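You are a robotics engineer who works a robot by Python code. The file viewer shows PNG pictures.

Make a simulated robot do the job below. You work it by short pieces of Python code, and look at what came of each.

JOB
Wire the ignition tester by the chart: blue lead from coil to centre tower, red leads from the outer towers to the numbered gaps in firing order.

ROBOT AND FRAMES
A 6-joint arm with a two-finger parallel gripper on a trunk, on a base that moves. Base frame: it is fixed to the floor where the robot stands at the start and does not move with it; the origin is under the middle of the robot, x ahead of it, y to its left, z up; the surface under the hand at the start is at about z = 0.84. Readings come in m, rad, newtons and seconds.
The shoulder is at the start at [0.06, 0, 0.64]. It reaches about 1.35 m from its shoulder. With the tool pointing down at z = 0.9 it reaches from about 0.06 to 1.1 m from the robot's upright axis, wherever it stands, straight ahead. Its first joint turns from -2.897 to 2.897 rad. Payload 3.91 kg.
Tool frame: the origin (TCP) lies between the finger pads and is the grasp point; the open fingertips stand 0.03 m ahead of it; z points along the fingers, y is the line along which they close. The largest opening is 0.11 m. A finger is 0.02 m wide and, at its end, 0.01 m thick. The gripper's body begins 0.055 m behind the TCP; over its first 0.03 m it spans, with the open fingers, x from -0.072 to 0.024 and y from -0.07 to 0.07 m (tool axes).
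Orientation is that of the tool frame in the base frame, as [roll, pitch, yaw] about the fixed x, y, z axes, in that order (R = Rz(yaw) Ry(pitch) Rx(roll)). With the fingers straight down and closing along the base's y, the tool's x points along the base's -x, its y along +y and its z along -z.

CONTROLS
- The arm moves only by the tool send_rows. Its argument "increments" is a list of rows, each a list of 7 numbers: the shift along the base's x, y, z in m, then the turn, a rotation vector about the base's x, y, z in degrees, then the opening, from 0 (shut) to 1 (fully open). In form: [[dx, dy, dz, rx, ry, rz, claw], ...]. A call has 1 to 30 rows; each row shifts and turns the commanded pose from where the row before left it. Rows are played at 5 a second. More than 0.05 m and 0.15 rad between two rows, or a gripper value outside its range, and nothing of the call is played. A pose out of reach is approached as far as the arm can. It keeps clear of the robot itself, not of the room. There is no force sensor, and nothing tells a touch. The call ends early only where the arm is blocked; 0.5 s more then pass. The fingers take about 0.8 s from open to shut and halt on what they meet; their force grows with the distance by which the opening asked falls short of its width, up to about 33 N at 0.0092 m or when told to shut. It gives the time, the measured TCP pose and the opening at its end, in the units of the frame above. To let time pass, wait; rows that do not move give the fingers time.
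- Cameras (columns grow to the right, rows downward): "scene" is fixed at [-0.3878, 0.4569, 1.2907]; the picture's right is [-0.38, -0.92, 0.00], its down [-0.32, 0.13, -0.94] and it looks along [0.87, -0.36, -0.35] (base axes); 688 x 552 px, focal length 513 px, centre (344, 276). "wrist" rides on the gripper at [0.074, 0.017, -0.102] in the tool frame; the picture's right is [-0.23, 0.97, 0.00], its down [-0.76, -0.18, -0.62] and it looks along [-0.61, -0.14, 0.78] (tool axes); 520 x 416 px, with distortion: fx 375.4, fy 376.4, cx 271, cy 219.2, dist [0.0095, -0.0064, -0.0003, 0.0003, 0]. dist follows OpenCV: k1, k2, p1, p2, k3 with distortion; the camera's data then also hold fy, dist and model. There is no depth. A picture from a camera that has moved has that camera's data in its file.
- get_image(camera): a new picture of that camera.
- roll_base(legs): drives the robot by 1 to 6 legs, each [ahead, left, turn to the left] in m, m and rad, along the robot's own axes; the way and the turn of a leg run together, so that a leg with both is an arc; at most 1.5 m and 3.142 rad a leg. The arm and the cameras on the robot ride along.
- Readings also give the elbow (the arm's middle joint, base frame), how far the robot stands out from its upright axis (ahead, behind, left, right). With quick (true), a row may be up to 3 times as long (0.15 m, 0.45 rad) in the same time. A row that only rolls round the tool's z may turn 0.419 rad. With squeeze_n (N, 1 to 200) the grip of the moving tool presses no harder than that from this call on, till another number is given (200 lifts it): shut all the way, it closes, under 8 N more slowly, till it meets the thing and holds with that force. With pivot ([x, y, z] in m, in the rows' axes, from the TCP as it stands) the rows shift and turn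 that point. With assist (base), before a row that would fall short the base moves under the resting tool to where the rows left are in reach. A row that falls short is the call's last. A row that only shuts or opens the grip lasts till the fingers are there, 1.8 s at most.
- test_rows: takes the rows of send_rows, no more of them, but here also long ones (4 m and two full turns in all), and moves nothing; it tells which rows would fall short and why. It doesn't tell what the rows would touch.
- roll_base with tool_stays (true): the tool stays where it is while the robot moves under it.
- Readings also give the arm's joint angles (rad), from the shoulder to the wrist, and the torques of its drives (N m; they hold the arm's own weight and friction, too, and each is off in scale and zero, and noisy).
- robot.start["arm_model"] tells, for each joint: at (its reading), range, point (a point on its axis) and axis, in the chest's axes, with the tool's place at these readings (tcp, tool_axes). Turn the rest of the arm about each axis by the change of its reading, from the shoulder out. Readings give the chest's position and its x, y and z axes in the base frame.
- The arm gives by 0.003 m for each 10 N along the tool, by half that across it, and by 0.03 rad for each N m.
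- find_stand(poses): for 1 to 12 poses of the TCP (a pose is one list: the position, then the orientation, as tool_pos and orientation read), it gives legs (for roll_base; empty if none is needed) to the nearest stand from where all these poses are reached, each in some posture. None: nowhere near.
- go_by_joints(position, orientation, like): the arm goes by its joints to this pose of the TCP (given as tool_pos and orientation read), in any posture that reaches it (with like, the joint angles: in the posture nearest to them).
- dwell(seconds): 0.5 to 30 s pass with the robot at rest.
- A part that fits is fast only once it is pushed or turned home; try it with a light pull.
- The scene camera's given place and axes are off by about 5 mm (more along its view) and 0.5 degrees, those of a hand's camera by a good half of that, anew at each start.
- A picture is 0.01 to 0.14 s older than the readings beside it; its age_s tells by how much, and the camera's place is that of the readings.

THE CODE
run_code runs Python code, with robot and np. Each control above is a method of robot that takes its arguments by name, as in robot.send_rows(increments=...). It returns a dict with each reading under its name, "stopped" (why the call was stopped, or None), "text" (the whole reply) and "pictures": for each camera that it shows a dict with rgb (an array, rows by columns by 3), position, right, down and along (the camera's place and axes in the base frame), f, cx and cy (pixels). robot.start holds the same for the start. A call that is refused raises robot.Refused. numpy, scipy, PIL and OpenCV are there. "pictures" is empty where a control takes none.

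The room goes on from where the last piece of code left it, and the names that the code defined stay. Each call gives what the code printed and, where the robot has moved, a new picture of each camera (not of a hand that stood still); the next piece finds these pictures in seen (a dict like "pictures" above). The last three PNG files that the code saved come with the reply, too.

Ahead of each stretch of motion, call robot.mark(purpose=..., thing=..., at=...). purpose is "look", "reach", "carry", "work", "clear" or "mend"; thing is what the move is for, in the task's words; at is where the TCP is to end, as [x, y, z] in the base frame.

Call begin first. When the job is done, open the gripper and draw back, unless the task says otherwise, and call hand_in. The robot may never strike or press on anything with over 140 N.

Request:
begin()

```text
The code runs in /workdir/runs/start0.
t: 0.0
tool_pos: [0.614, -0.0438, 1.1087]
orientation: [3.141, 0.001, -3.14]
finger_gap: 0.1097
joint angles: [0.082, -0.063, 0.0, 1.571, 0.002, 1.632, -0.082]
joint torques: [1.18, -21.35, -1.41, -21.38, 0.11, -0.18, 0.27]
elbow: [0.0673, -0.0007, 1.2352]
robot x, y, heading: [-0.0016, -0.0021, -0.004]
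stands out: [0.733, 0.305, 0.305, 0.305]
chest position: [0.0605, 0.0002, 0.6392]
chest axes: [[1.0, 0.0, -0.0027], [0.0, 1.0, 0.0001], [0.0027, -0.0001, 1.0]]
at 0 s; pictures: scene, wrist
```

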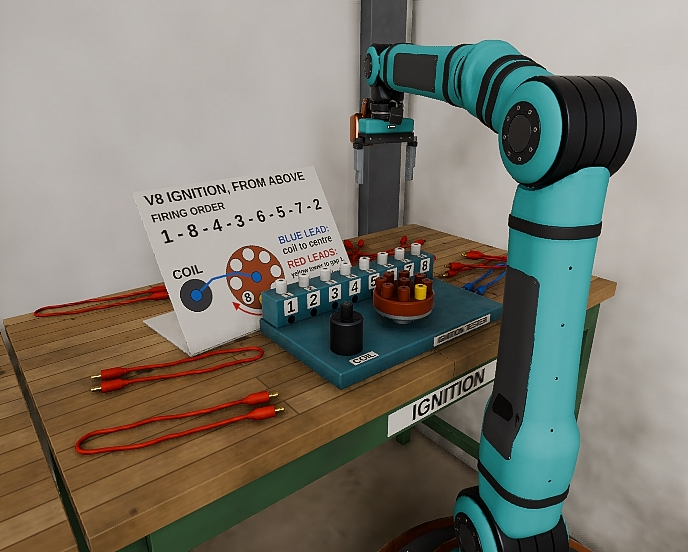

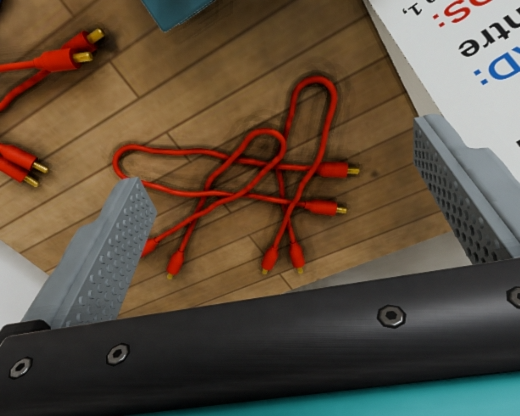

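```python
from PIL import Image
import cv2, os
print(robot.start.keys())
for k,v in robot.start.items():
    if k!='pictures': print(k, v)
for c,p in robot.start['pictures'].items():
    print(c,{k:v for k,v in p.items() if k!='rgb'})
def save(img,name,box=None,s=1):
    im=Image.fromarray(img)
    if box: im=im.crop(box)
    im=im.resize((int(im.width*s),int(im.height*s)),Image.LANCZOS)
    im.save(name)
sc=robot.start['pictures']['scene']['rgb']
save(sc,'a.png',(130,150,370,370),5)
save(sc,'b.png',(250,220,530,400),5)
save(sc,'c.png',(0,220,340,480),4)
```

```text
dict_keys(['stopped', 'text', 't', 'tool_pos', 'orientation', 'finger_gap', 'joint angles', 'joint torques', 'elbow', 'robot x, y, heading', 'stands out', 'chest position', 'chest axes', 'pictures', 'arm_model'])
stopped None
text t: 0.0
tool_pos: [0.614, -0.0438, 1.1087]
orientation: [3.141, 0.001, -3.14]
finger_gap: 0.1097
joint angles: [0.082, -0.063, 0.0, 1.571, 0.002, 1.632, -0.082]
joint torques: [1.18, -21.35, -1.41, -21.38, 0.11, -0.18, 0.27]
elbow: [0.0673, -0.0007, 1.2352]
robot x, y, heading: [-0.0016, -0.0021, -0.004]
stands out: [0.733, 0.305, 0.305, 0.305]
chest position: [0.0605, 0.0002, 0.6392]
chest axes: [[1.0, 0.0, -0.0027], [0.0, 1.0, 0.0001], [0.0027, -0.0001, 1.0]]
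t 0.0
tool_pos [0.614, -0.0438, 1.1087]
orientation [3.141, 0.001, -3.14]
finger_gap 0.1097
joint angles [0.082, -0.063, 0.0, 1.571, 0.002, 1.632, -0.082]
joint torques [1.18, -21.35, -1.41, -21.38, 0.11, -0.18, 0.27]
elbow [0.0673, -0.0007, 1.2352]
robot x, y, heading [-0.0016, -0.0021, -0.004]
stands out [0.733, 0.305, 0.305, 0.305]
chest position [0.0605, 0.0002, 0.6392]
chest axes [[1.0, 0.0, -0.0027], [0.0, 1.0, 0.0001], [0.0027, -0.0001, 1.0]]
arm_model {'at': [0.08203, -0.06318, 0.0, 1.56992, 0.00087, 1.63153, -0.08168], 'range': [[-2.86234, 2.86234], [-1.46608, 2.05949], [0.0, 0.0], [0.03491, 2.56563], [-2.86234, 2.86234], [-2.00713, 2.00713], [-3.00197, 3.00197]], 'point': [[-0.0013, 0.0001, -0.1493], [-0.0017, 0.0001, 0.0007], [-0.0134, 0.001, 0.1781], [0.0054, -0.0005, 0.5952], [0.1764, -0.0146, 0.6531], [0.5464, -0.045, 0.6779], [0.5469, -0.045, 0.6079]], 'axis': [[0.0027, -0.0001, -1.0], [0.0819, 0.9966, 0.0001], [0.0, 0.0, 0.0], [0.0819, 0.9966, 0.0001], [0.9944, -0.0817, 0.0667], [0.0818, 0.9966, 0.001], [0.0061, 0.0005, -1.0]], 'slides': [False, False, False, False, False, False, False], 'tcp': [0.5477, -0.0449, 0.4729], 'tool_axes': [[-1.0, 0.0002, -0.0061], [0.0002, 1.0, 0.0005], [0.0061, 0.0005, -1.0]]}
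scene {'position': array([-0.3878,  0.4569,  1.2907]), 'right': array([-0.3809, -0.9246,  0.    ]), 'down': array([-0.3242,  0.1335, -0.9365]), 'along': array([ 0.8659, -0.3567, -0.3506]), 'f': 513.4, 'cx': 344.0, 'cy': 276.0, 'age_s': 0.119}
wrist {'position': array([ 0.5407, -0.0281,  1.2118]), 'right': array([0.2275, 0.9738, 0.0014]), 'down': array([ 0.7601, -0.1785,  0.6248]), 'along': array([ 0.6087, -0.1411, -0.7807]), 'f': 375.4, 'cx': 271.0, 'cy': 219.2, 'fy': 376.4, 'dist': array([ 0.0095, -0.0064, -0.0003,  0.0003,  0.    ]), 'model': 'radial', 'age_s': 0.044}
at 0 s; pictures: a.png, b.png, c.png
```

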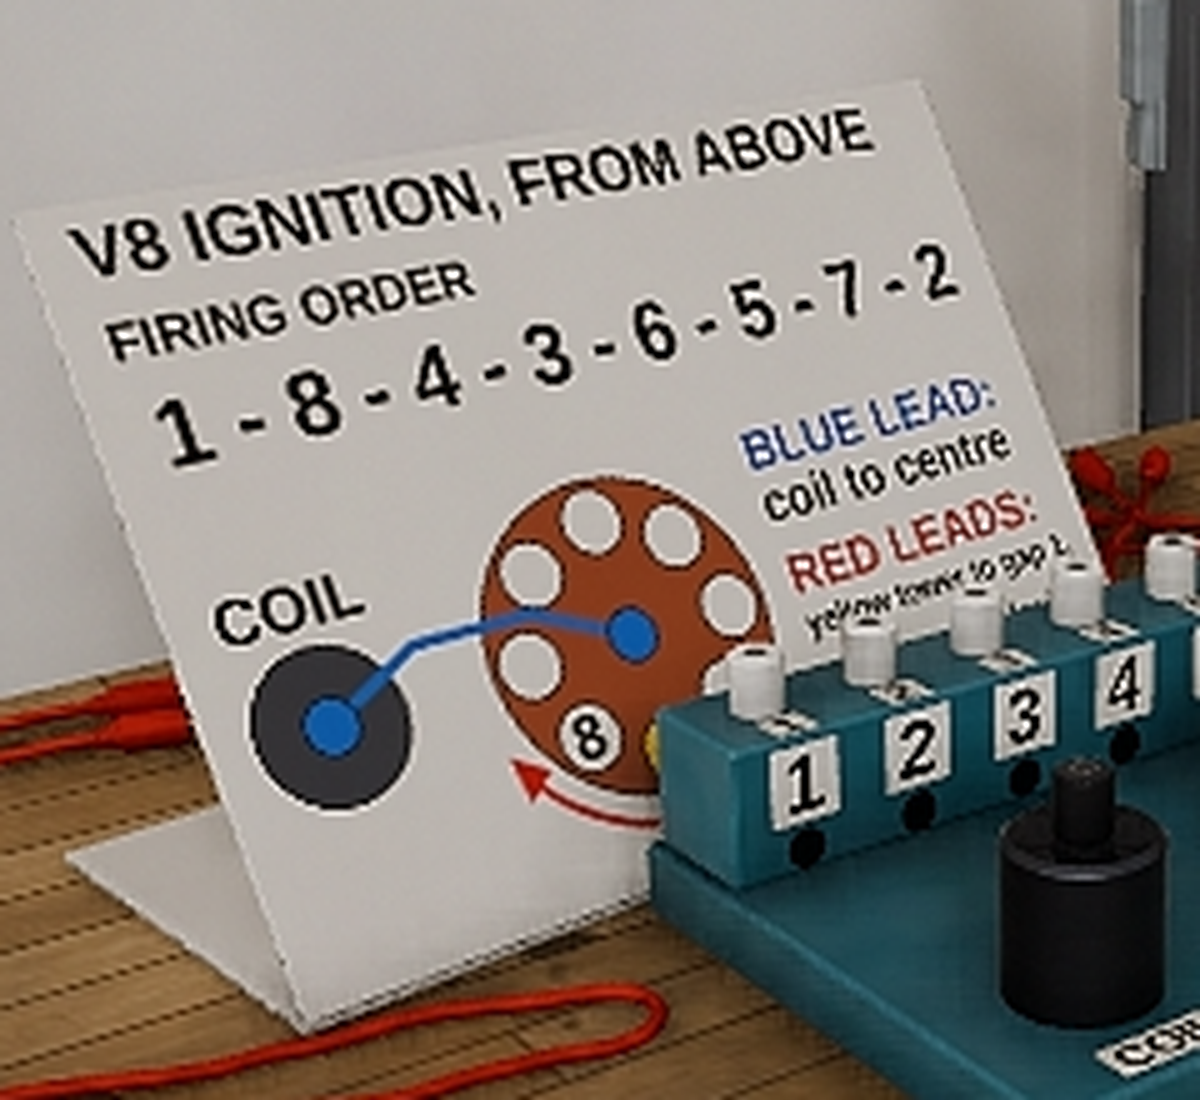

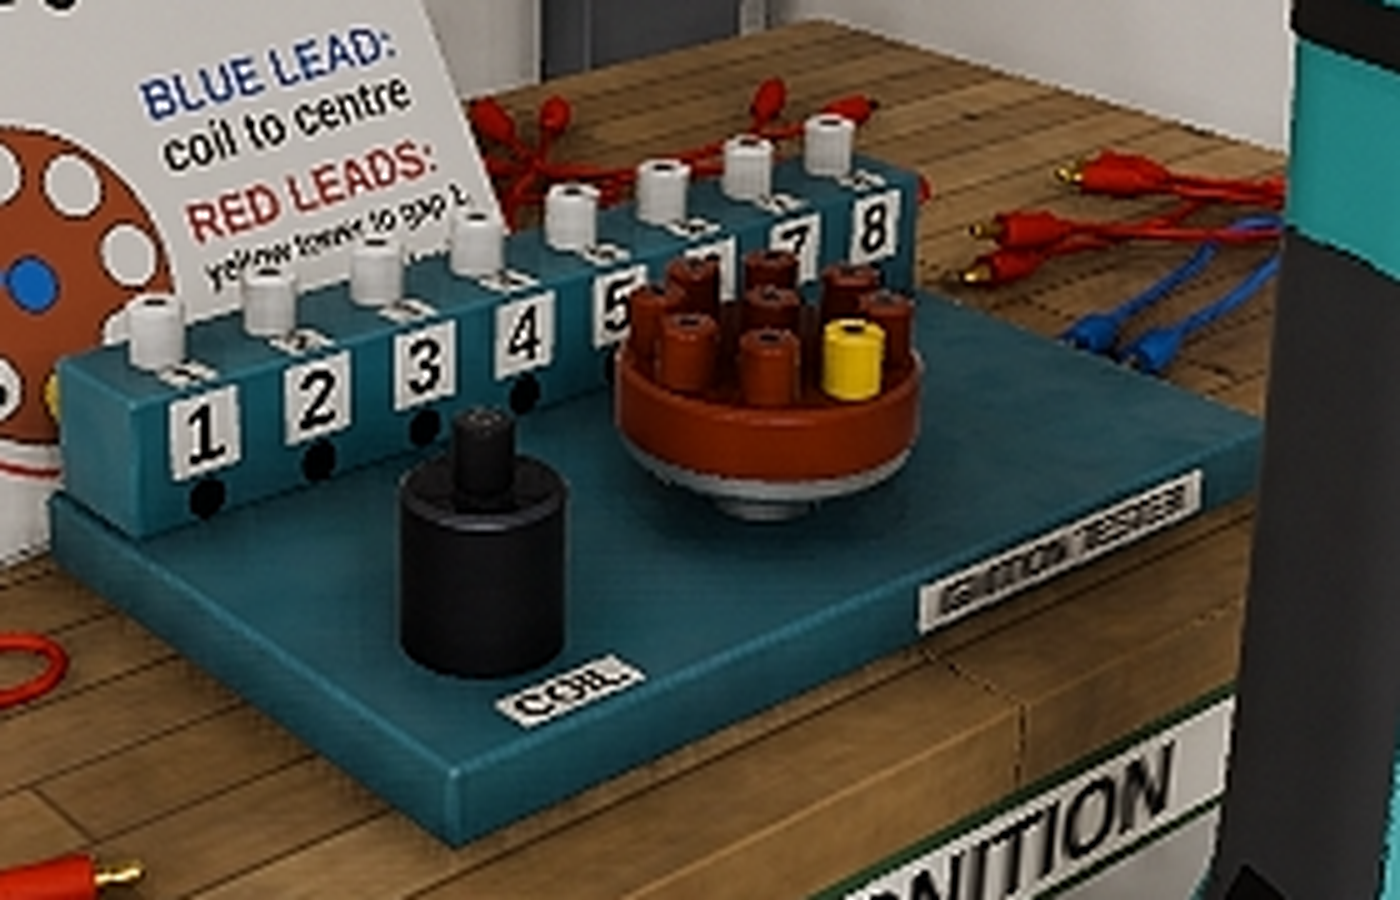

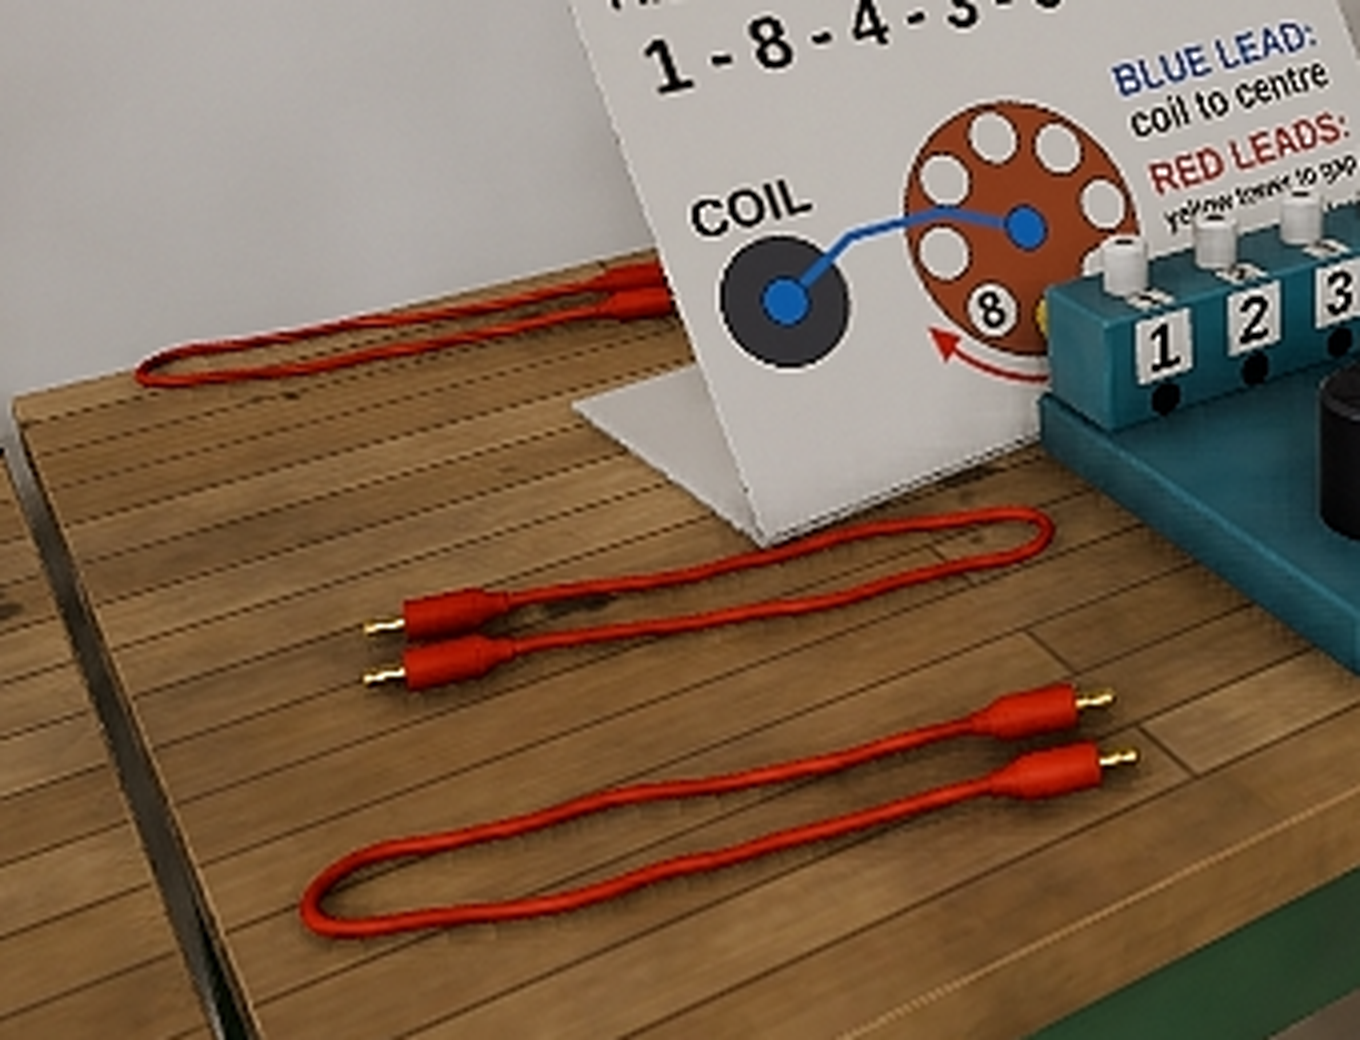

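```python
from scipy.spatial.transform import Rotation as Rot
np.set_printoptions(precision=4,suppress=True,linewidth=150)
def ray(p,u,v):
    fx=p['f']; fy=p.get('fy',fx)
    if 'dist' in p:
        K=np.array([[fx,0,p['cx']],[0,fy,p['cy']],[0,0,1.]])
        x,y=cv2.undistortPoints(np.array([[[u,v]]],float),K,np.array(p['dist'],float))[0,0]
    else:
        x,y=(u-p['cx'])/fx,(v-p['cy'])/fy
    d=x*np.array(p['right'])+y*np.array(p['down'])+np.array(p['along'])
    return np.array(p['position'],float),d/np.linalg.norm(d)
def onz(p,u,v,z):
    o,d=ray(p,u,v); return o+d*(z-o[2])/d[2]
def proj(p,X):
    X=np.atleast_2d(np.array(X,float))-p['position']
    c=np.stack([X@p['right'],X@p['down'],X@p['along']],1)
    x=c[:,0]/c[:,2]; y=c[:,1]/c[:,2]
    if 'dist' in p:
        k1,k2,p1,p2,k3=p['dist']; r2=x*x+y*y; k=1+k1*r2+k2*r2*r2
        x,y=x*k+2*p1*x*y+p2*(r2+2*x*x), y*k+p1*(r2+2*y*y)+2*p2*x*y
    return np.stack([x*p['f']+p['cx'],y*p.get('fy',p['f'])+p['cy']],1)
def tri(obs):
    A=np.zeros((3,3));b=np.zeros(3)
    for p,u,v in obs:
        o,d=ray(p,u,v);M=np.eye(3)-np.outer(d,d);A+=M;b+=M@o
    X=np.linalg.solve(A,b)
    return X,[ (proj(p,X)[0]-[u,v]).round(1) for p,u,v in obs]
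def ortho(p,z,xr=(0.1,0.95),yr=(-0.6,0.65),res=0.001,grid=0.05):
    xs=np.arange(xr[1],xr[0],-res); ys=np.arange(yr[1],yr[0],-res)
    X,Y=np.meshgrid(xs,ys,indexing='ij')
    P=np.stack([X.ravel(),Y.ravel(),np.full(X.size,z)],1)
    uv=proj(p,P).astype(np.float32)
    bad=((P-p['position'])@p['along'])<0.01
    if 'dist' in p:
        c=(P-p['position']); dd=c@p['along']; bad|=np.hypot(c@p['right'],c@p['down'])>1.1*dd
    uv[bad]=-100
    im=cv2.remap(p['rgb'],uv[:,0].reshape(X.shape),uv[:,1].reshape(X.shape),cv2.INTER_CUBIC)
    im=np.ascontiguousarray(im)
    if grid:
        for x in np.arange(np.ceil(xr[0]/grid)*grid,xr[1],grid):
            r=int(round((xr[1]-x)/res)); im[max(r,0):r+1,::3]=(0,255,255); cv2.putText(im,'%.2f'%x,(0,r-2),0,0.45,(255,255,0),1)
        for y in np.arange(np.ceil(yr[0]/grid)*grid,yr[1],grid):
            c=int(round((yr[1]-y)/res)); im[::3,max(c,0):c+1]=(0,255,255); cv2.putText(im,'%.2f'%y,(c+2,12),0,0.45,(255,255,0),1)
    return im
S0=robot.start['pictures']['scene']; W0=robot.start['pictures']['wrist']
save(ortho(S0,0.845,grid=0.1),'a.png')
save(ortho(W0,0.845,grid=0.1),'b.png')
print(onz(S0,341,389,0.84),onz(S0,261,331,0.84),onz(S0,502,313,0.84))
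```

```text
[0.2572 0.1963 0.84  ] [0.5045 0.2641 0.84  ] [ 0.3941 -0.224   0.84  ]
at 0 s; pictures: a.png, b.png
```

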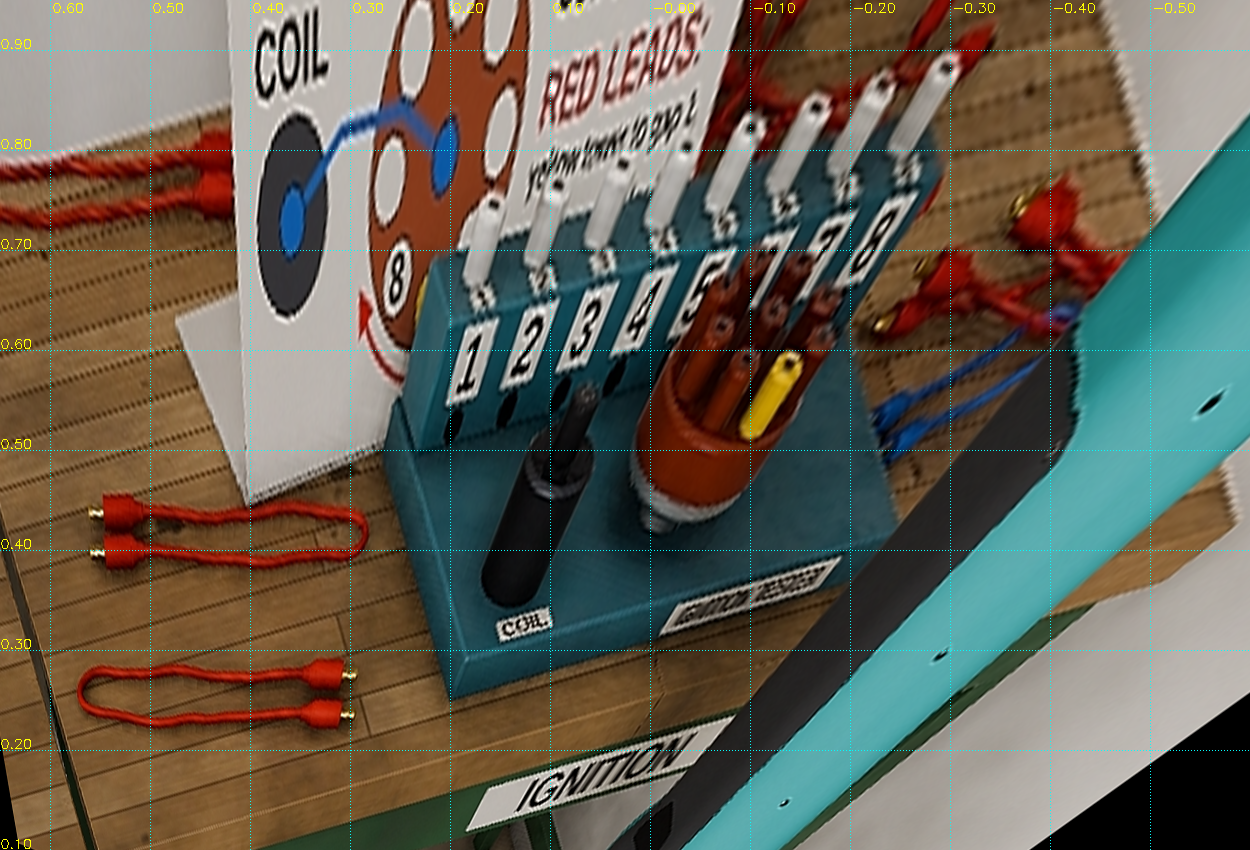

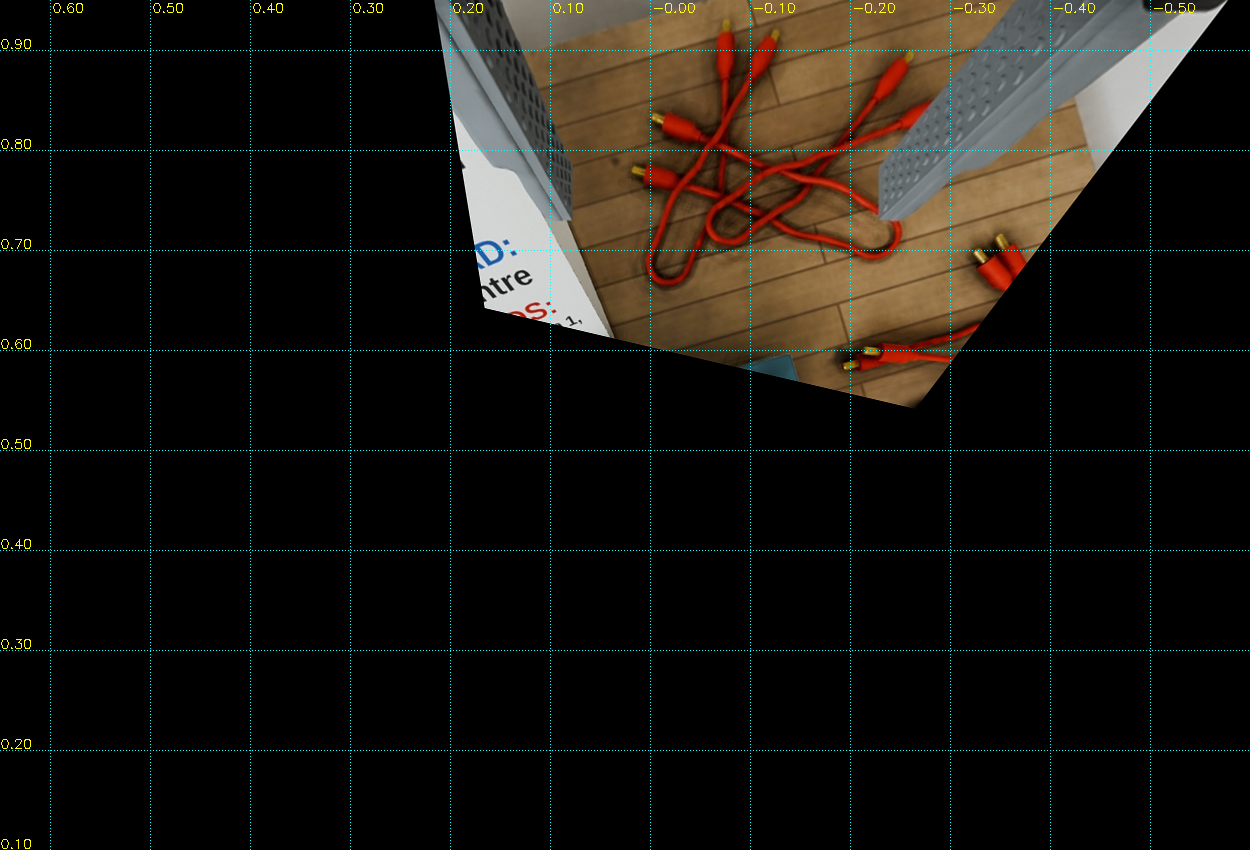

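```python
import time
AM=robot.start['arm_model']
def Rof(o): return Rot.from_euler('xyz',o).as_matrix()
def eul(R): return Rot.from_matrix(R).as_euler('xyz')
R0=Rof(robot.start['orientation']); P0=np.array(robot.start['tool_pos'])
# average a few scene pictures
ims=[robot.get_image(camera='scene')['pictures']['scene']['rgb'].astype(float) for i in range(6)]
avg=np.mean(ims,0).astype(np.uint8)
S0a=dict(S0); S0a['rgb']=avg
box=(320,30,470,200); s=7
im=np.array(Image.fromarray(avg).crop(box).resize(((box[2]-box[0])*s,(box[3]-box[1])*s),Image.LANCZOS))
def dot(im,p,X,box,s,col=(255,0,255),r=3):
    for u,v in proj(p,X): cv2.circle(im,(int((u+0.5-box[0])*s),int((v+0.5-box[1])*s)),r,col,-1)
pts=[[0,0,0],[0,0.055,0.03],[0,-0.055,0.03],[0.074,0.017,-0.102],[0,0,-0.205]]+[[x,y,z] for x in(-0.072,0.024) for y in(-0.07,0.07) for z in(-0.055,-0.085)]
dot(im,S0,P0+np.array(pts)@R0.T,box,s)
Image.fromarray(im).save('a.png')
save(avg,'b.png',(360,235,450,335),12)
save(avg,'c.png',(0,350,140,420),9)
r=robot.get_image(camera='scene'); print(r['text'])
```

```text
taken
at 0 s; pictures: a.png, b.png, c.png
```

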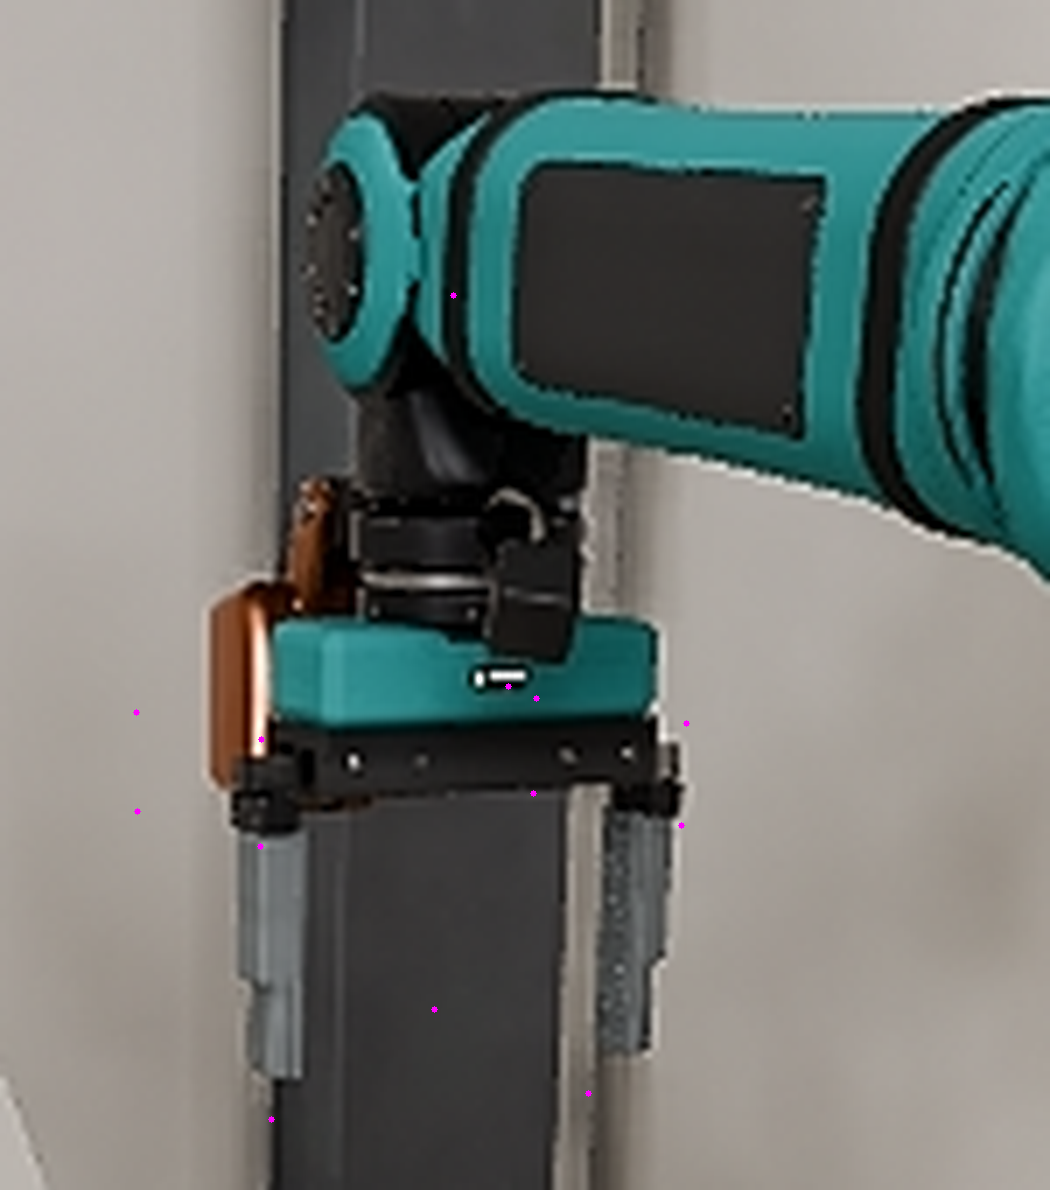

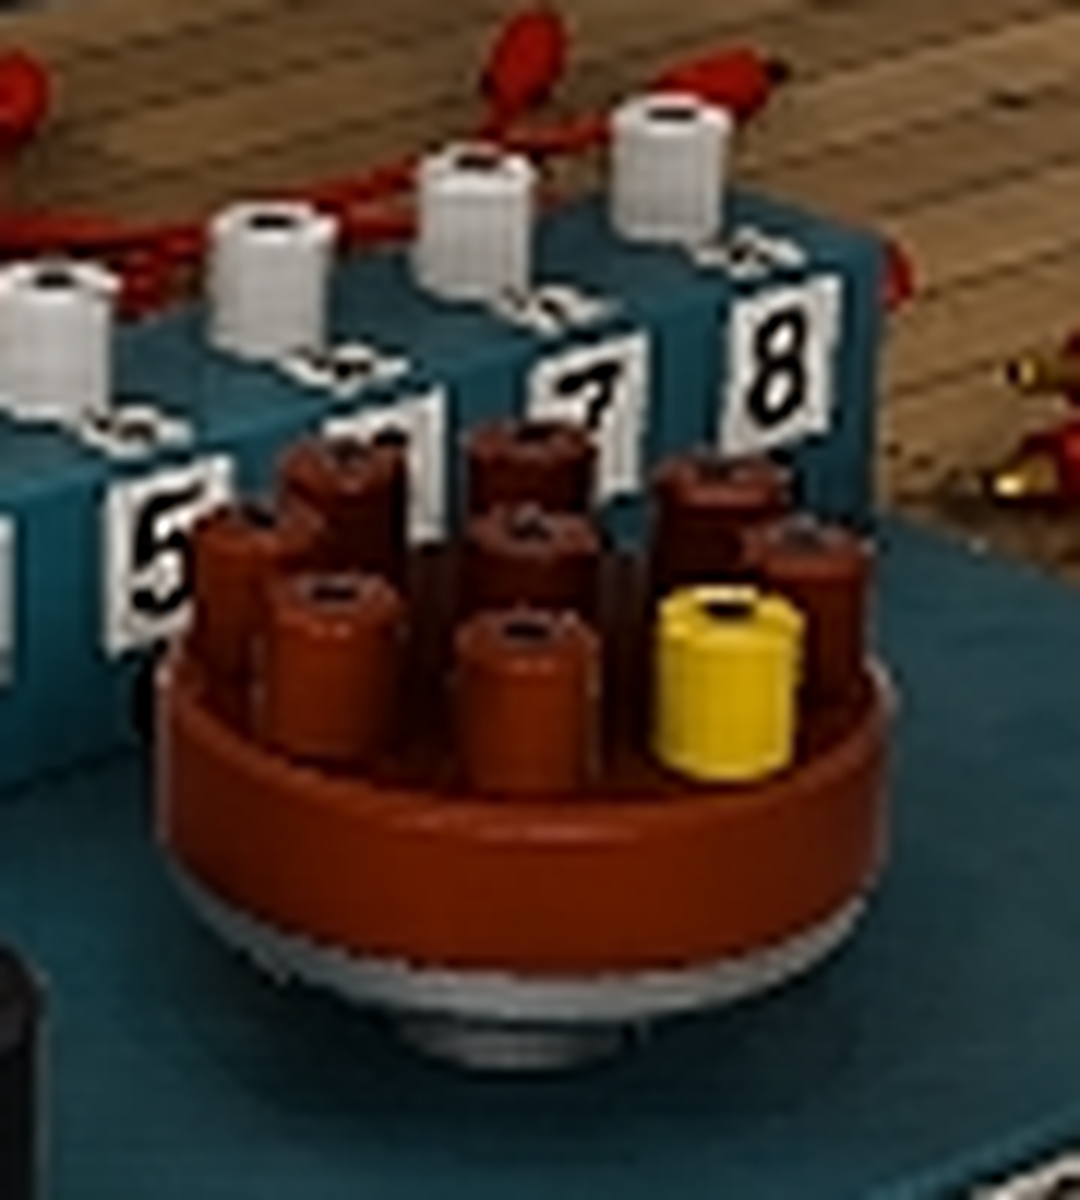

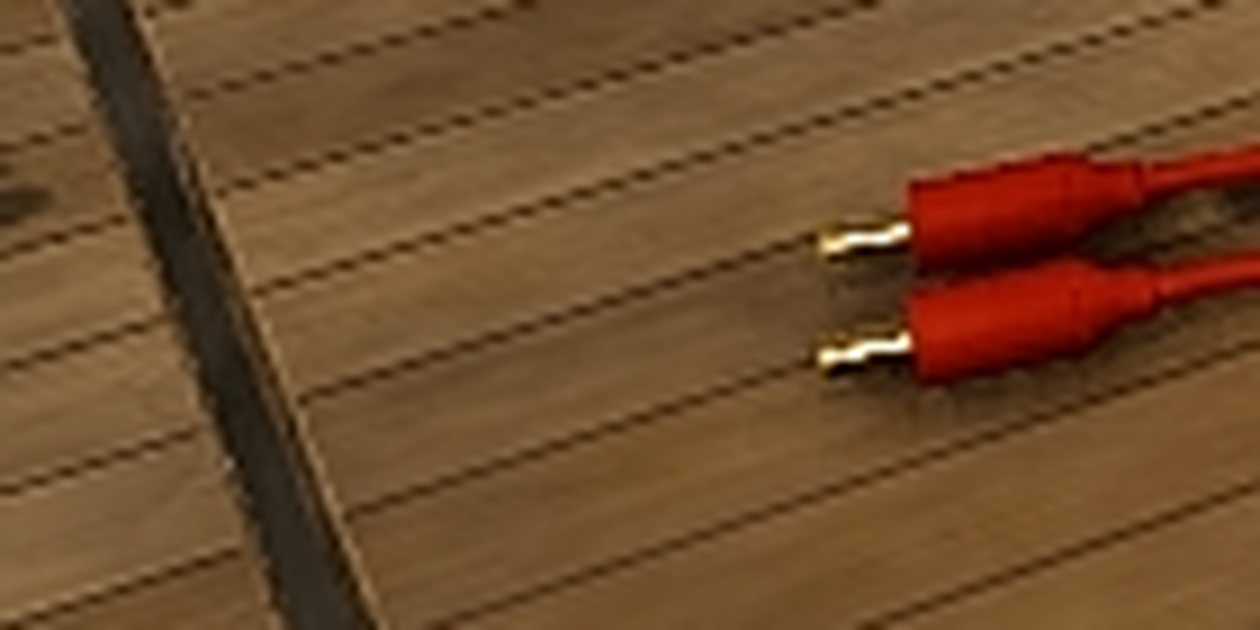

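```python
import pickle
JI=[0,1,3,4,5,6]
AX=np.array(AM['axis'])[JI]; PT=np.array(AM['point'])[JI]; AT=np.array(AM['at'])[JI]; RNG=np.array(AM['range'])[JI]
AX=AX/np.linalg.norm(AX,axis=1)[:,None]
TC=np.array(AM['tcp']); TA=np.array(AM['tool_axes']).T
U_,_,V_=np.linalg.svd(TA); TA=U_@V_
last=robot.start
def chest(r=None):
    r=r or last
    return np.array(r['chest position']),np.array(r['chest axes']).T
def rodr(a,t):
    K=np.array([[0,-a[2],a[1]],[a[2],0,-a[0]],[-a[1],a[0],0]]); return np.eye(3)+np.sin(t)*K+(1-np.cos(t))*K@K
def fk(q,ch=None):
    c,C=ch or chest()
    R=C.copy(); p=c.copy(); axs=[];pts=[]
    for i in range(6):
        axs.append(R@AX[i]); pts.append(R@PT[i]+p)
        Ri=rodr(AX[i],q[i]-AT[i]); p=R@(PT[i]-Ri@PT[i])+p; R=R@Ri
    return R@TC+p,R@TA,np.array(axs),np.array(pts)
def ik(P,R,q0,ch=None,it=60):
    q=np.array(q0,float)
    for k in range(it):
        p,Rr,ax,pt=fk(q,ch)
        e=np.r_[P-p,0.3*Rot.from_matrix(R@Rr.T).as_rotvec()]
        if np.linalg.norm(e)<1e-5: break
        J=np.vstack([np.cross(ax,p-pt).T,0.3*ax.T])
        dq=np.linalg.solve(J.T@J+1e-5*np.eye(6),J.T@e)
        m=np.abs(dq).max()
        q+=dq*(min(1,0.3/m))
    return q,np.linalg.norm(e)
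def qnow(): return np.array(last['joint angles'])[JI]
def RT(az,t):
    az=np.radians(az);t=np.radians(t);d=np.array([np.cos(az),np.sin(az),0]);k=np.array([0,0,1.])
    z=d*np.sin(t)-k*np.cos(t);x=d*np.cos(t)+k*np.sin(t)
    return np.stack([x,np.cross(z,x),z],1)
print(RT(180,0)); print(fk(qnow())[0])
# chart
A=onz(S0,191,356,0.84); B=onz(S0,258,329,0.84); u=(B-A)/np.linalg.norm(B-A); print(A,B,u,np.degrees(np.arctan2(u[1],u[0])))
print('foot back',onz(S0,143,321,0.84))
o,d=ray(S0,133,192); TL=o+d*((A-o)@u)/(d@u); print('TL',TL)
TR=onz(S0,314,166,TL[2]); print('TR',TR)
print('table corners',onz(S0,4,320,0.84),onz(S0,414,224,0.84),onz(S0,617,283,0.84),onz(S0,78,530,0.84))
print(R0.T@(W0['position']-P0), R0.T@W0['right'],R0.T@W0['down'],R0.T@W0['along'])
for az,t,P in [(111,26,[0.44,0.0,1.1]),(111,45,[0.53,-0.24,0.87]),(195,-45,[0.42,0,0.97]),(195,-45,[0.34,0.12,0.97])]:
    q,e=ik(np.array(P),RT(az,t),qnow()); print(az,t,P,np.degrees(q).round(0),e)
print(np.degrees(RNG))
```

```text
[[-1.  0. -0.]
 [ 0.  1.  0.]
 [ 0.  0. -1.]]
[ 0.6094 -0.0445  1.1099]
[0.4554 0.4021 0.84  ] [0.5153 0.2674 0.84  ] [ 0.4065 -0.9136  0.    ] -66.0123584849555
foot back [0.6399 0.4746 0.84  ]
TL [0.5814 0.4582 1.1128]
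TR [0.7482 0.0639 1.1128]
table corners [0.7528 0.7363 0.84  ] [ 1.1045 -0.4177  0.84  ] [ 0.4295 -0.5931  0.84  ] [0.1121 0.5612 0.84  ]
[ 0.0732  0.0159 -0.1032] [-0.2291  0.9734 -0.0006] [-0.7604 -0.1793 -0.6241] [-0.6077 -0.1425  0.7812]
111 26 [0.44, 0.0, 1.1] [ 12. -16. 105.  23. 105.  61.] 1.315787799727521e-09
111 45 [0.53, -0.24, 0.87] [ 36.   9. 108.  23. 102.  30.] 6.819910335694927e-07
195 -45 [0.42, 0, 0.97] [ 10. -38. 135.  25.  43. -37.] 7.321624846725259e-06
195 -45 [0.34, 0.12, 0.97] [-30. -45. 137. -15.  45.  22.] 8.654042720233684e-07
[[-164.      164.    ]
 [ -84.0002  118.0001]
 [   2.0002  146.9998]
 [-164.      164.    ]
 [-115.0001  115.0001]
 [-172.0002  172.0002]]
at 0 s; pictures: none, as the robot has not moved
```

```python
from scipy.spatial.transform import Slerp
cmdP=P0.copy(); cmdR=RT(180,0); cmdG=1.0
LOG=[]; PICS=[]
def addpic(r,tag=''):
    for c,p in r['pictures'].items():
        p=dict(p); p['cam']=c; p['tag']=tag; p['tool_pos']=np.array(last['tool_pos']); p['R']=Rof(last['orientation']); p['cmdP']=cmdP.copy(); p['cmdR']=cmdR.copy(); p['gap']=last['finger_gap']
        PICS.append(p)
def snap(cam='wrist',n=4,tag=''):
    rs=[robot.get_image(camera=cam)['pictures'][cam] for i in range(n)]
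    p=dict(rs[-1]); p['rgb']=np.mean([x['rgb'].astype(float) for x in rs],0).round().astype(np.uint8)
    addpic({'pictures':{cam:p}},tag); return PICS[-1]
addpic(robot.start,'start')
def plan(wps,v=0.04,w=0.12,P=None,R=None,G=None,blend=0.3,ease=True):
    """wps: list of (P,R,G); returns list of poses, corner-rounded, eased"""
    P=cmdP if P is None else P; R=cmdR if R is None else R; G=cmdG if G is None else G
    Ps=[np.array(P,float)];Rs=[R];Gs=[G]
    for p,r,g in wps:
        Ps.append(Ps[-1] if p is None else np.array(p,float));Rs.append(Rs[-1] if r is None else r);Gs.append(Gs[-1] if g is None else g)
    L=[max(np.linalg.norm(Ps[i+1]-Ps[i])/v,Rot.from_matrix(Rs[i+1]@Rs[i].T).magnitude()/w,1e-3) for i in range(len(Ps)-1)]
    T=np.r_[0,np.cumsum(L)]; sl=Slerp(T,Rot.from_matrix(np.array(Rs))); Ps=np.array(Ps)
    tot=T[-1]
    if ease and tot>2:
        n=int(np.ceil(tot+1.0)); wt=np.ones(n); wt[0]=wt[-1]=0.5
    else:
        n=max(1,int(np.ceil(tot-1e-6))); wt=np.ones(n)
    s=np.cumsum(wt)/wt.sum()*tot; s[-1]=tot
    out=[]
    for t in s:
        t=min(t,tot); h=min(blend*2,t,tot-t)
        ts=np.clip(t+h*np.linspace(-1,1,5),0,tot)
        p=np.mean([[np.interp(x,T,Ps[:,k]) for k in range(3)] for x in ts],0)
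        out.append((p,sl(ts).mean().as_matrix(),float(np.interp(t,T,Gs))))
    return out
def torows(poses):
    rows=[];p,R=cmdP,cmdR
    for P,Rn,g in poses:
        rows.append([float(x) for x in list(P-p)+list(np.degrees(Rot.from_matrix(Rn@R.T).as_rotvec()))+[min(1,max(0,g))]]); p,R=P,Rn
    return rows
def joints(poses,q=None,ch=None):
    q=qnow() if q is None else q; Q=[]
    for P,R,g in poses:
        q,e=ik(P,R,q,ch); Q.append(q if e<1e-3 else q*np.nan)
    return np.array(Q)
def report(r):
    Pm=np.array(r['tool_pos']);Rm=Rof(r['orientation'])
    print('t',r['t'],'stopped',r['stopped'],'pos',Pm,'err mm',((Pm-cmdP)*1000).round(1),'rot err deg',np.degrees(Rot.from_matrix(Rm@cmdR.T).as_rotvec()).round(2),'gap',r['finger_gap'],'q',np.degrees(qnow()).round(0))
def run(poses,**kw):
    global cmdP,cmdR,cmdG,last
    Q=joints(poses)
    assert not np.isnan(Q).any(),'ik'
    assert (Q>RNG[:,0]).all() and (Q<RNG[:,1]).all(),('limits',np.degrees(Q).round(0))
    for i in range(0,len(poses),30):
        part=poses[i:i+30]; rows=torows(part)
        r=robot.send_rows(increments=rows,**kw); last=r
        cmdP,cmdR,cmdG=part[-1][0].copy(),part[-1][1].copy(),part[-1][2]
        LOG.append({k:v for k,v in r.items() if k!='pictures'}); report(r)
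        if r['stopped']:
            print(r['text']); raise RuntimeError('stopped')
    return r
def mark(p,th,at): robot.mark(purpose=p,thing=th,at=[float(x) for x in at])
CAM=np.array([0.074,0.017,-0.102]); CR=np.array([-0.2291,0.9734,0]);CD=np.array([-0.7604,-0.1793,-0.6241]);CA=np.array([-0.6077,-0.1425,0.7812])
def lookpose(X,R,dist,row=140,col=271):
    d=CA+CD*(row-219)/376+CR*(col-271)/376; d/=np.linalg.norm(d)
    return np.array(X)-R@(CAM+d*dist)
Rl=RT(115,22); Pl=lookpose([0.44,0.05,0.93],Rl,0.31); print(Pl)
ps=plan([(Pl,Rl,1.0)]); print(len(ps), np.degrees(joints(ps)).round(0))
print(robot.test_rows(increments=torows(ps))['text'])
mark('look','ignition tester',Pl); r=run(ps)
W1=snap(tag='look1'); save(W1['rgb'],'a.png',s=2.5)
```

```text
[0.4568 0.0489 1.1153]
11 [[  4.  -4.  90.   1.  95.  -1.]
 [  4.  -5.  91.   2.  96.   6.]
 [  4.  -5.  92.   3.  98.  13.]
 [  3.  -7.  93.   5. 100.  20.]
 [  3.  -8.  94.   7. 101.  27.]
 [  3.  -9.  95.   9. 102.  34.]
 [  3. -10.  97.  12. 103.  41.]
 [  3. -11.  98.  14. 103.  48.]
 [  3. -13.  99.  16. 104.  55.]
 [  3. -15. 101.  19. 104.  62.]
 [  3. -15. 102.  20. 104.  65.]]
every row is in reach
t 3.6 stopped None pos [0.4559 0.048  1.1156] err mm [-0.9 -0.9  0.3] rot err deg [-0.04 -0.17 -0.01] gap 0.1097 q [  3. -16. 102.  20. 104.  65.]
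at 4 s; pictures: scene, wrist, a.png
```

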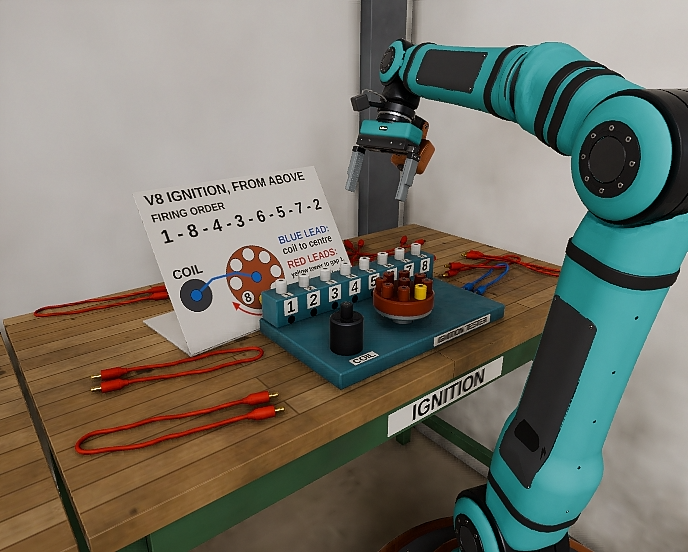

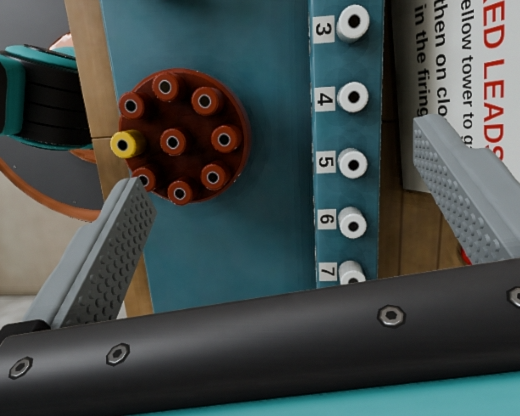

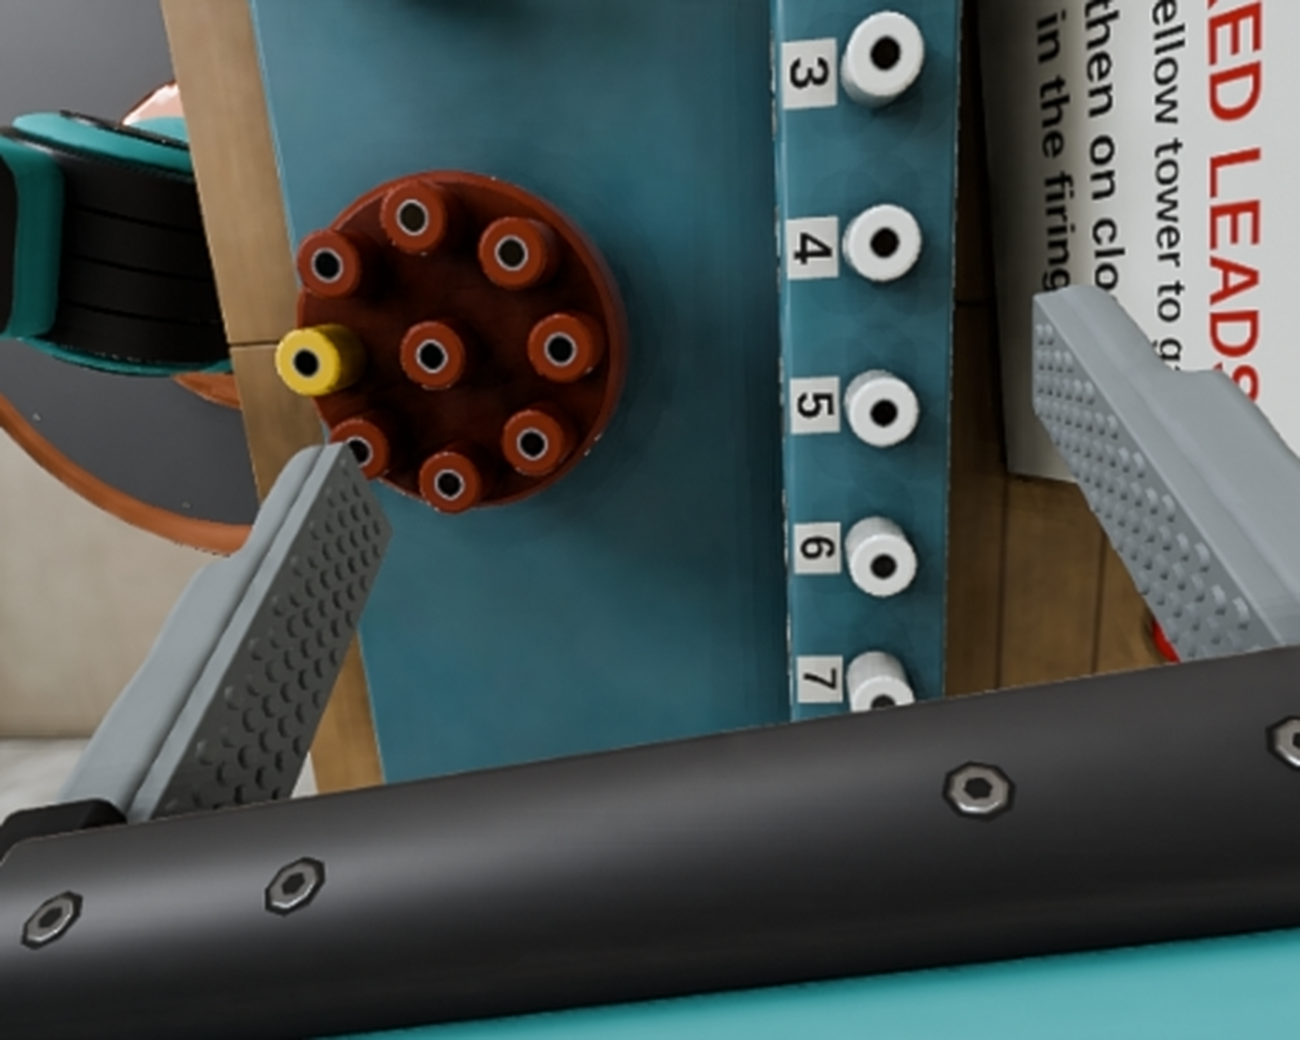

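```python
S1=snap('scene',6,'look1')
# hole pixels: wrist (from 2.5x), scene (from 12x crop at 360,235)
def w25(u,v): return ((u+0.5)/2.5-0.5,(v+0.5)/2.5-0.5)
def s12(u,v): return ((u+0.5)/12-0.5+360,(v+0.5)/12-0.5+235)
wt={'T0':(306,363),'T1':(327,264),'T2':(412,217),'T3':(511,252),'T4':(560,348),'T5':(532,443),'T6':(449,483),'C':(431,356),'G3':(884,52),'G4':(884,242),'G5':(883,412),'G6':(882,566)}
st={'T0':(730,609),'T1':(527,629),'T2':(335,592),'T3':(257,519),'T4':(342,455),'T5':(533,435),'T6':(721,467),'C':(531,521),'G5':(58,279),'G6':(273,220)}
for k in st:
    print(k,tri([(W1,*w25(*wt[k])),(S0,*s12(*st[k]))]))
save(S1['rgb'],'a.png',(420,225,580,325),8)
save(ortho(S1,0.848,xr=(0.35,0.85),yr=(-0.7,-0.1),res=0.0006),'b.png')
```

```text
T0 (array([0.3314, 0.0201, 0.9611]), [array([-2.6,  3.4]), array([-1.8,  0.6])])
T1 (array([0.3353, 0.0507, 0.9616]), [array([-2. ,  2.9]), array([-1.4,  0.3])])
T2 (array([0.3586, 0.0694, 0.962 ]), [array([-1.7,  2.6]), array([-1.2,  0.2])])
T3 (array([0.3886, 0.0668, 0.9626]), [array([-1.4,  2. ]), array([-1. ,  0.1])])
T4 (array([0.4072, 0.0434, 0.9632]), [array([-1.7,  2.4]), array([-1.1,  0.2])])
T5 (array([0.4036, 0.013 , 0.963 ]), [array([-2.4,  3.3]), array([-1.6,  0.4])])
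T6 (array([ 0.38  , -0.0062,  0.9626]), [array([-2.8,  3.9]), array([-1.9,  0.7])])
C (array([0.3697, 0.0317, 0.9634]), [array([-2.3,  3.1]), array([-1.5,  0.4])])
G5 (array([0.5029, 0.0475, 0.963 ]), [array([-1.5,  1.9]), array([-0.9,  0. ])])
G6 (array([0.5155, 0.002 , 0.9637]), [array([-2. ,  2.6]), array([-1.2,  0.2])])
at 4 s; pictures: a.png, b.png
```

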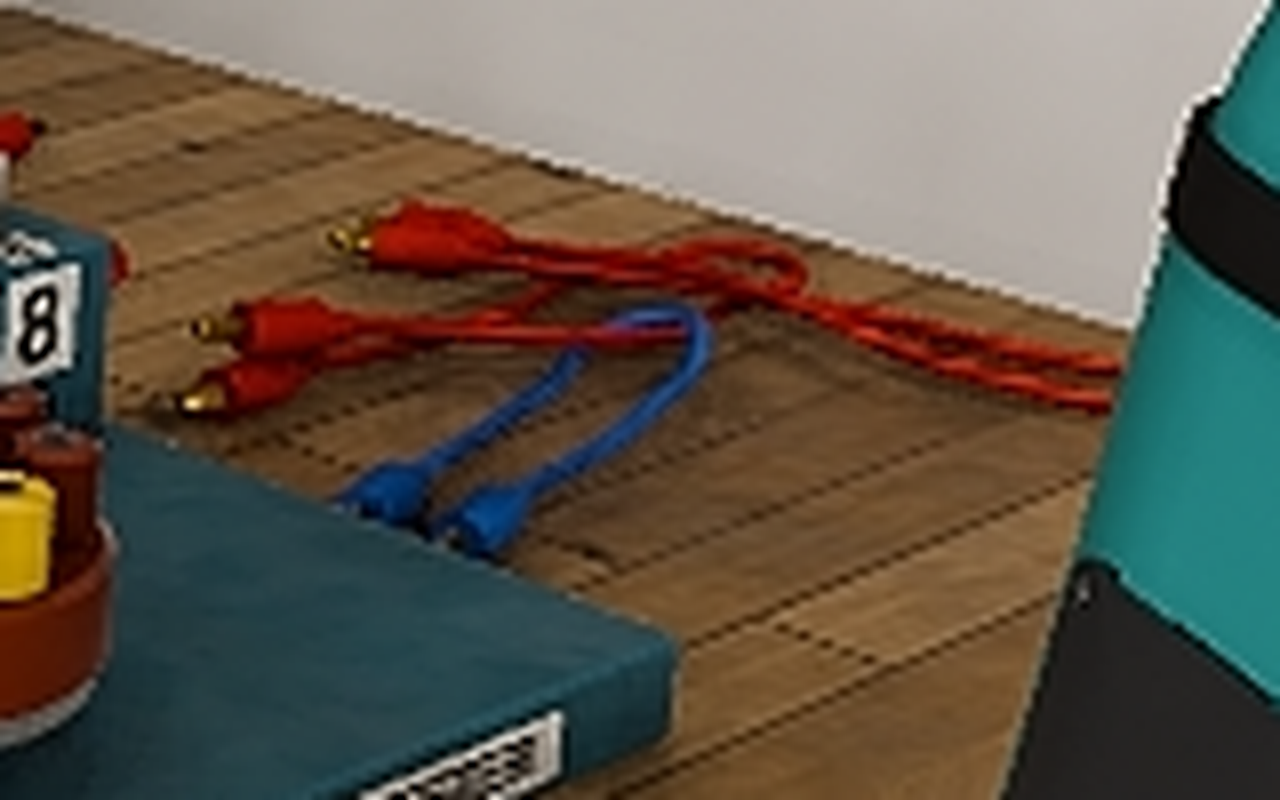

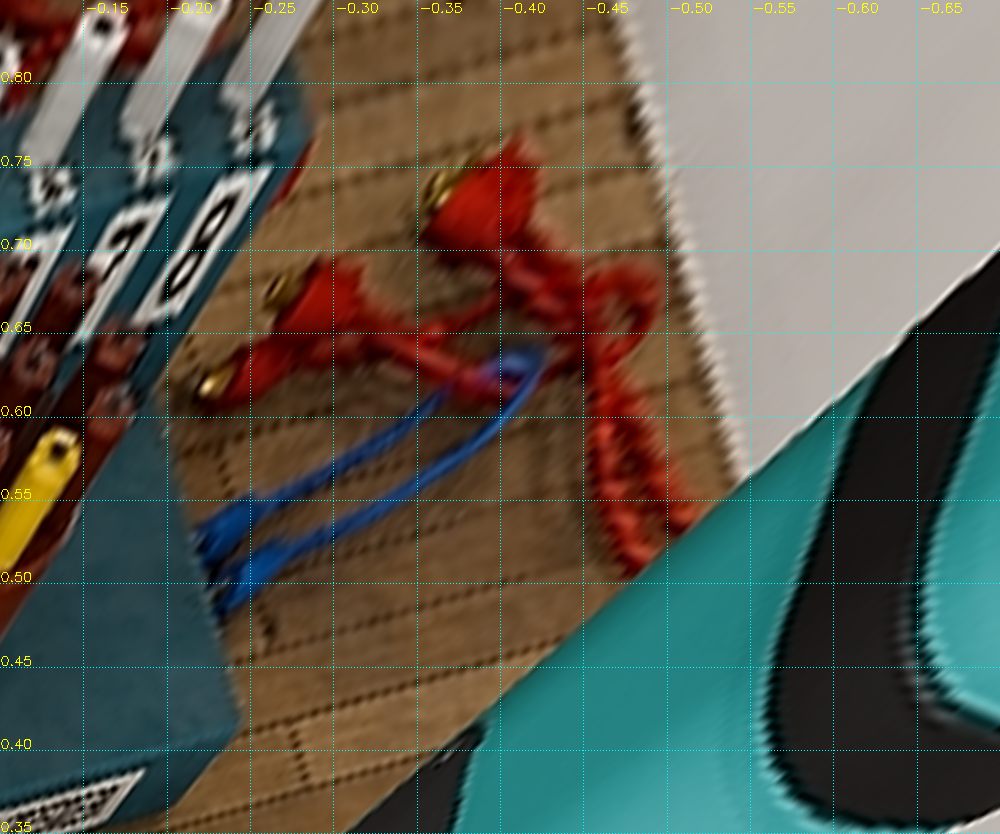

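```python
Rl=RT(114,32); Pl=lookpose([0.54,-0.29,0.85],Rl,0.33,row=140,col=280); print(Pl)
ps=plan([(Pl+[0,0.1,0.03],RT(114,29),1.0),(Pl,Rl,1.0)]); print(len(ps), np.degrees(joints(ps)).round(0)[[0,-1]])
mark('reach','blue lead',Pl); r=run(ps)
W2=snap(tag='look2'); save(W2['rgb'],'a.png',s=2.5)
S2=snap('scene',6,'look2')
save(ortho(W2,0.848,xr=(0.3,0.85),yr=(-0.55,-0.05),res=0.0005),'b.png')
```

```text
[ 0.5651 -0.3233  1.0517]
11 [[  5. -14. 101.  20. 104.  63.]
 [ 37.  10.  84.  16. 114.  31.]]
t 6.5 stopped None pos [ 0.5647 -0.327   1.0538] err mm [-0.4 -3.7  2.1] rot err deg [-0.02  0.13 -0.42] gap 0.1097 q [ 38.   9.  84.  16. 114.  31.]
at 7 s; pictures: scene, wrist, a.png, b.png
```

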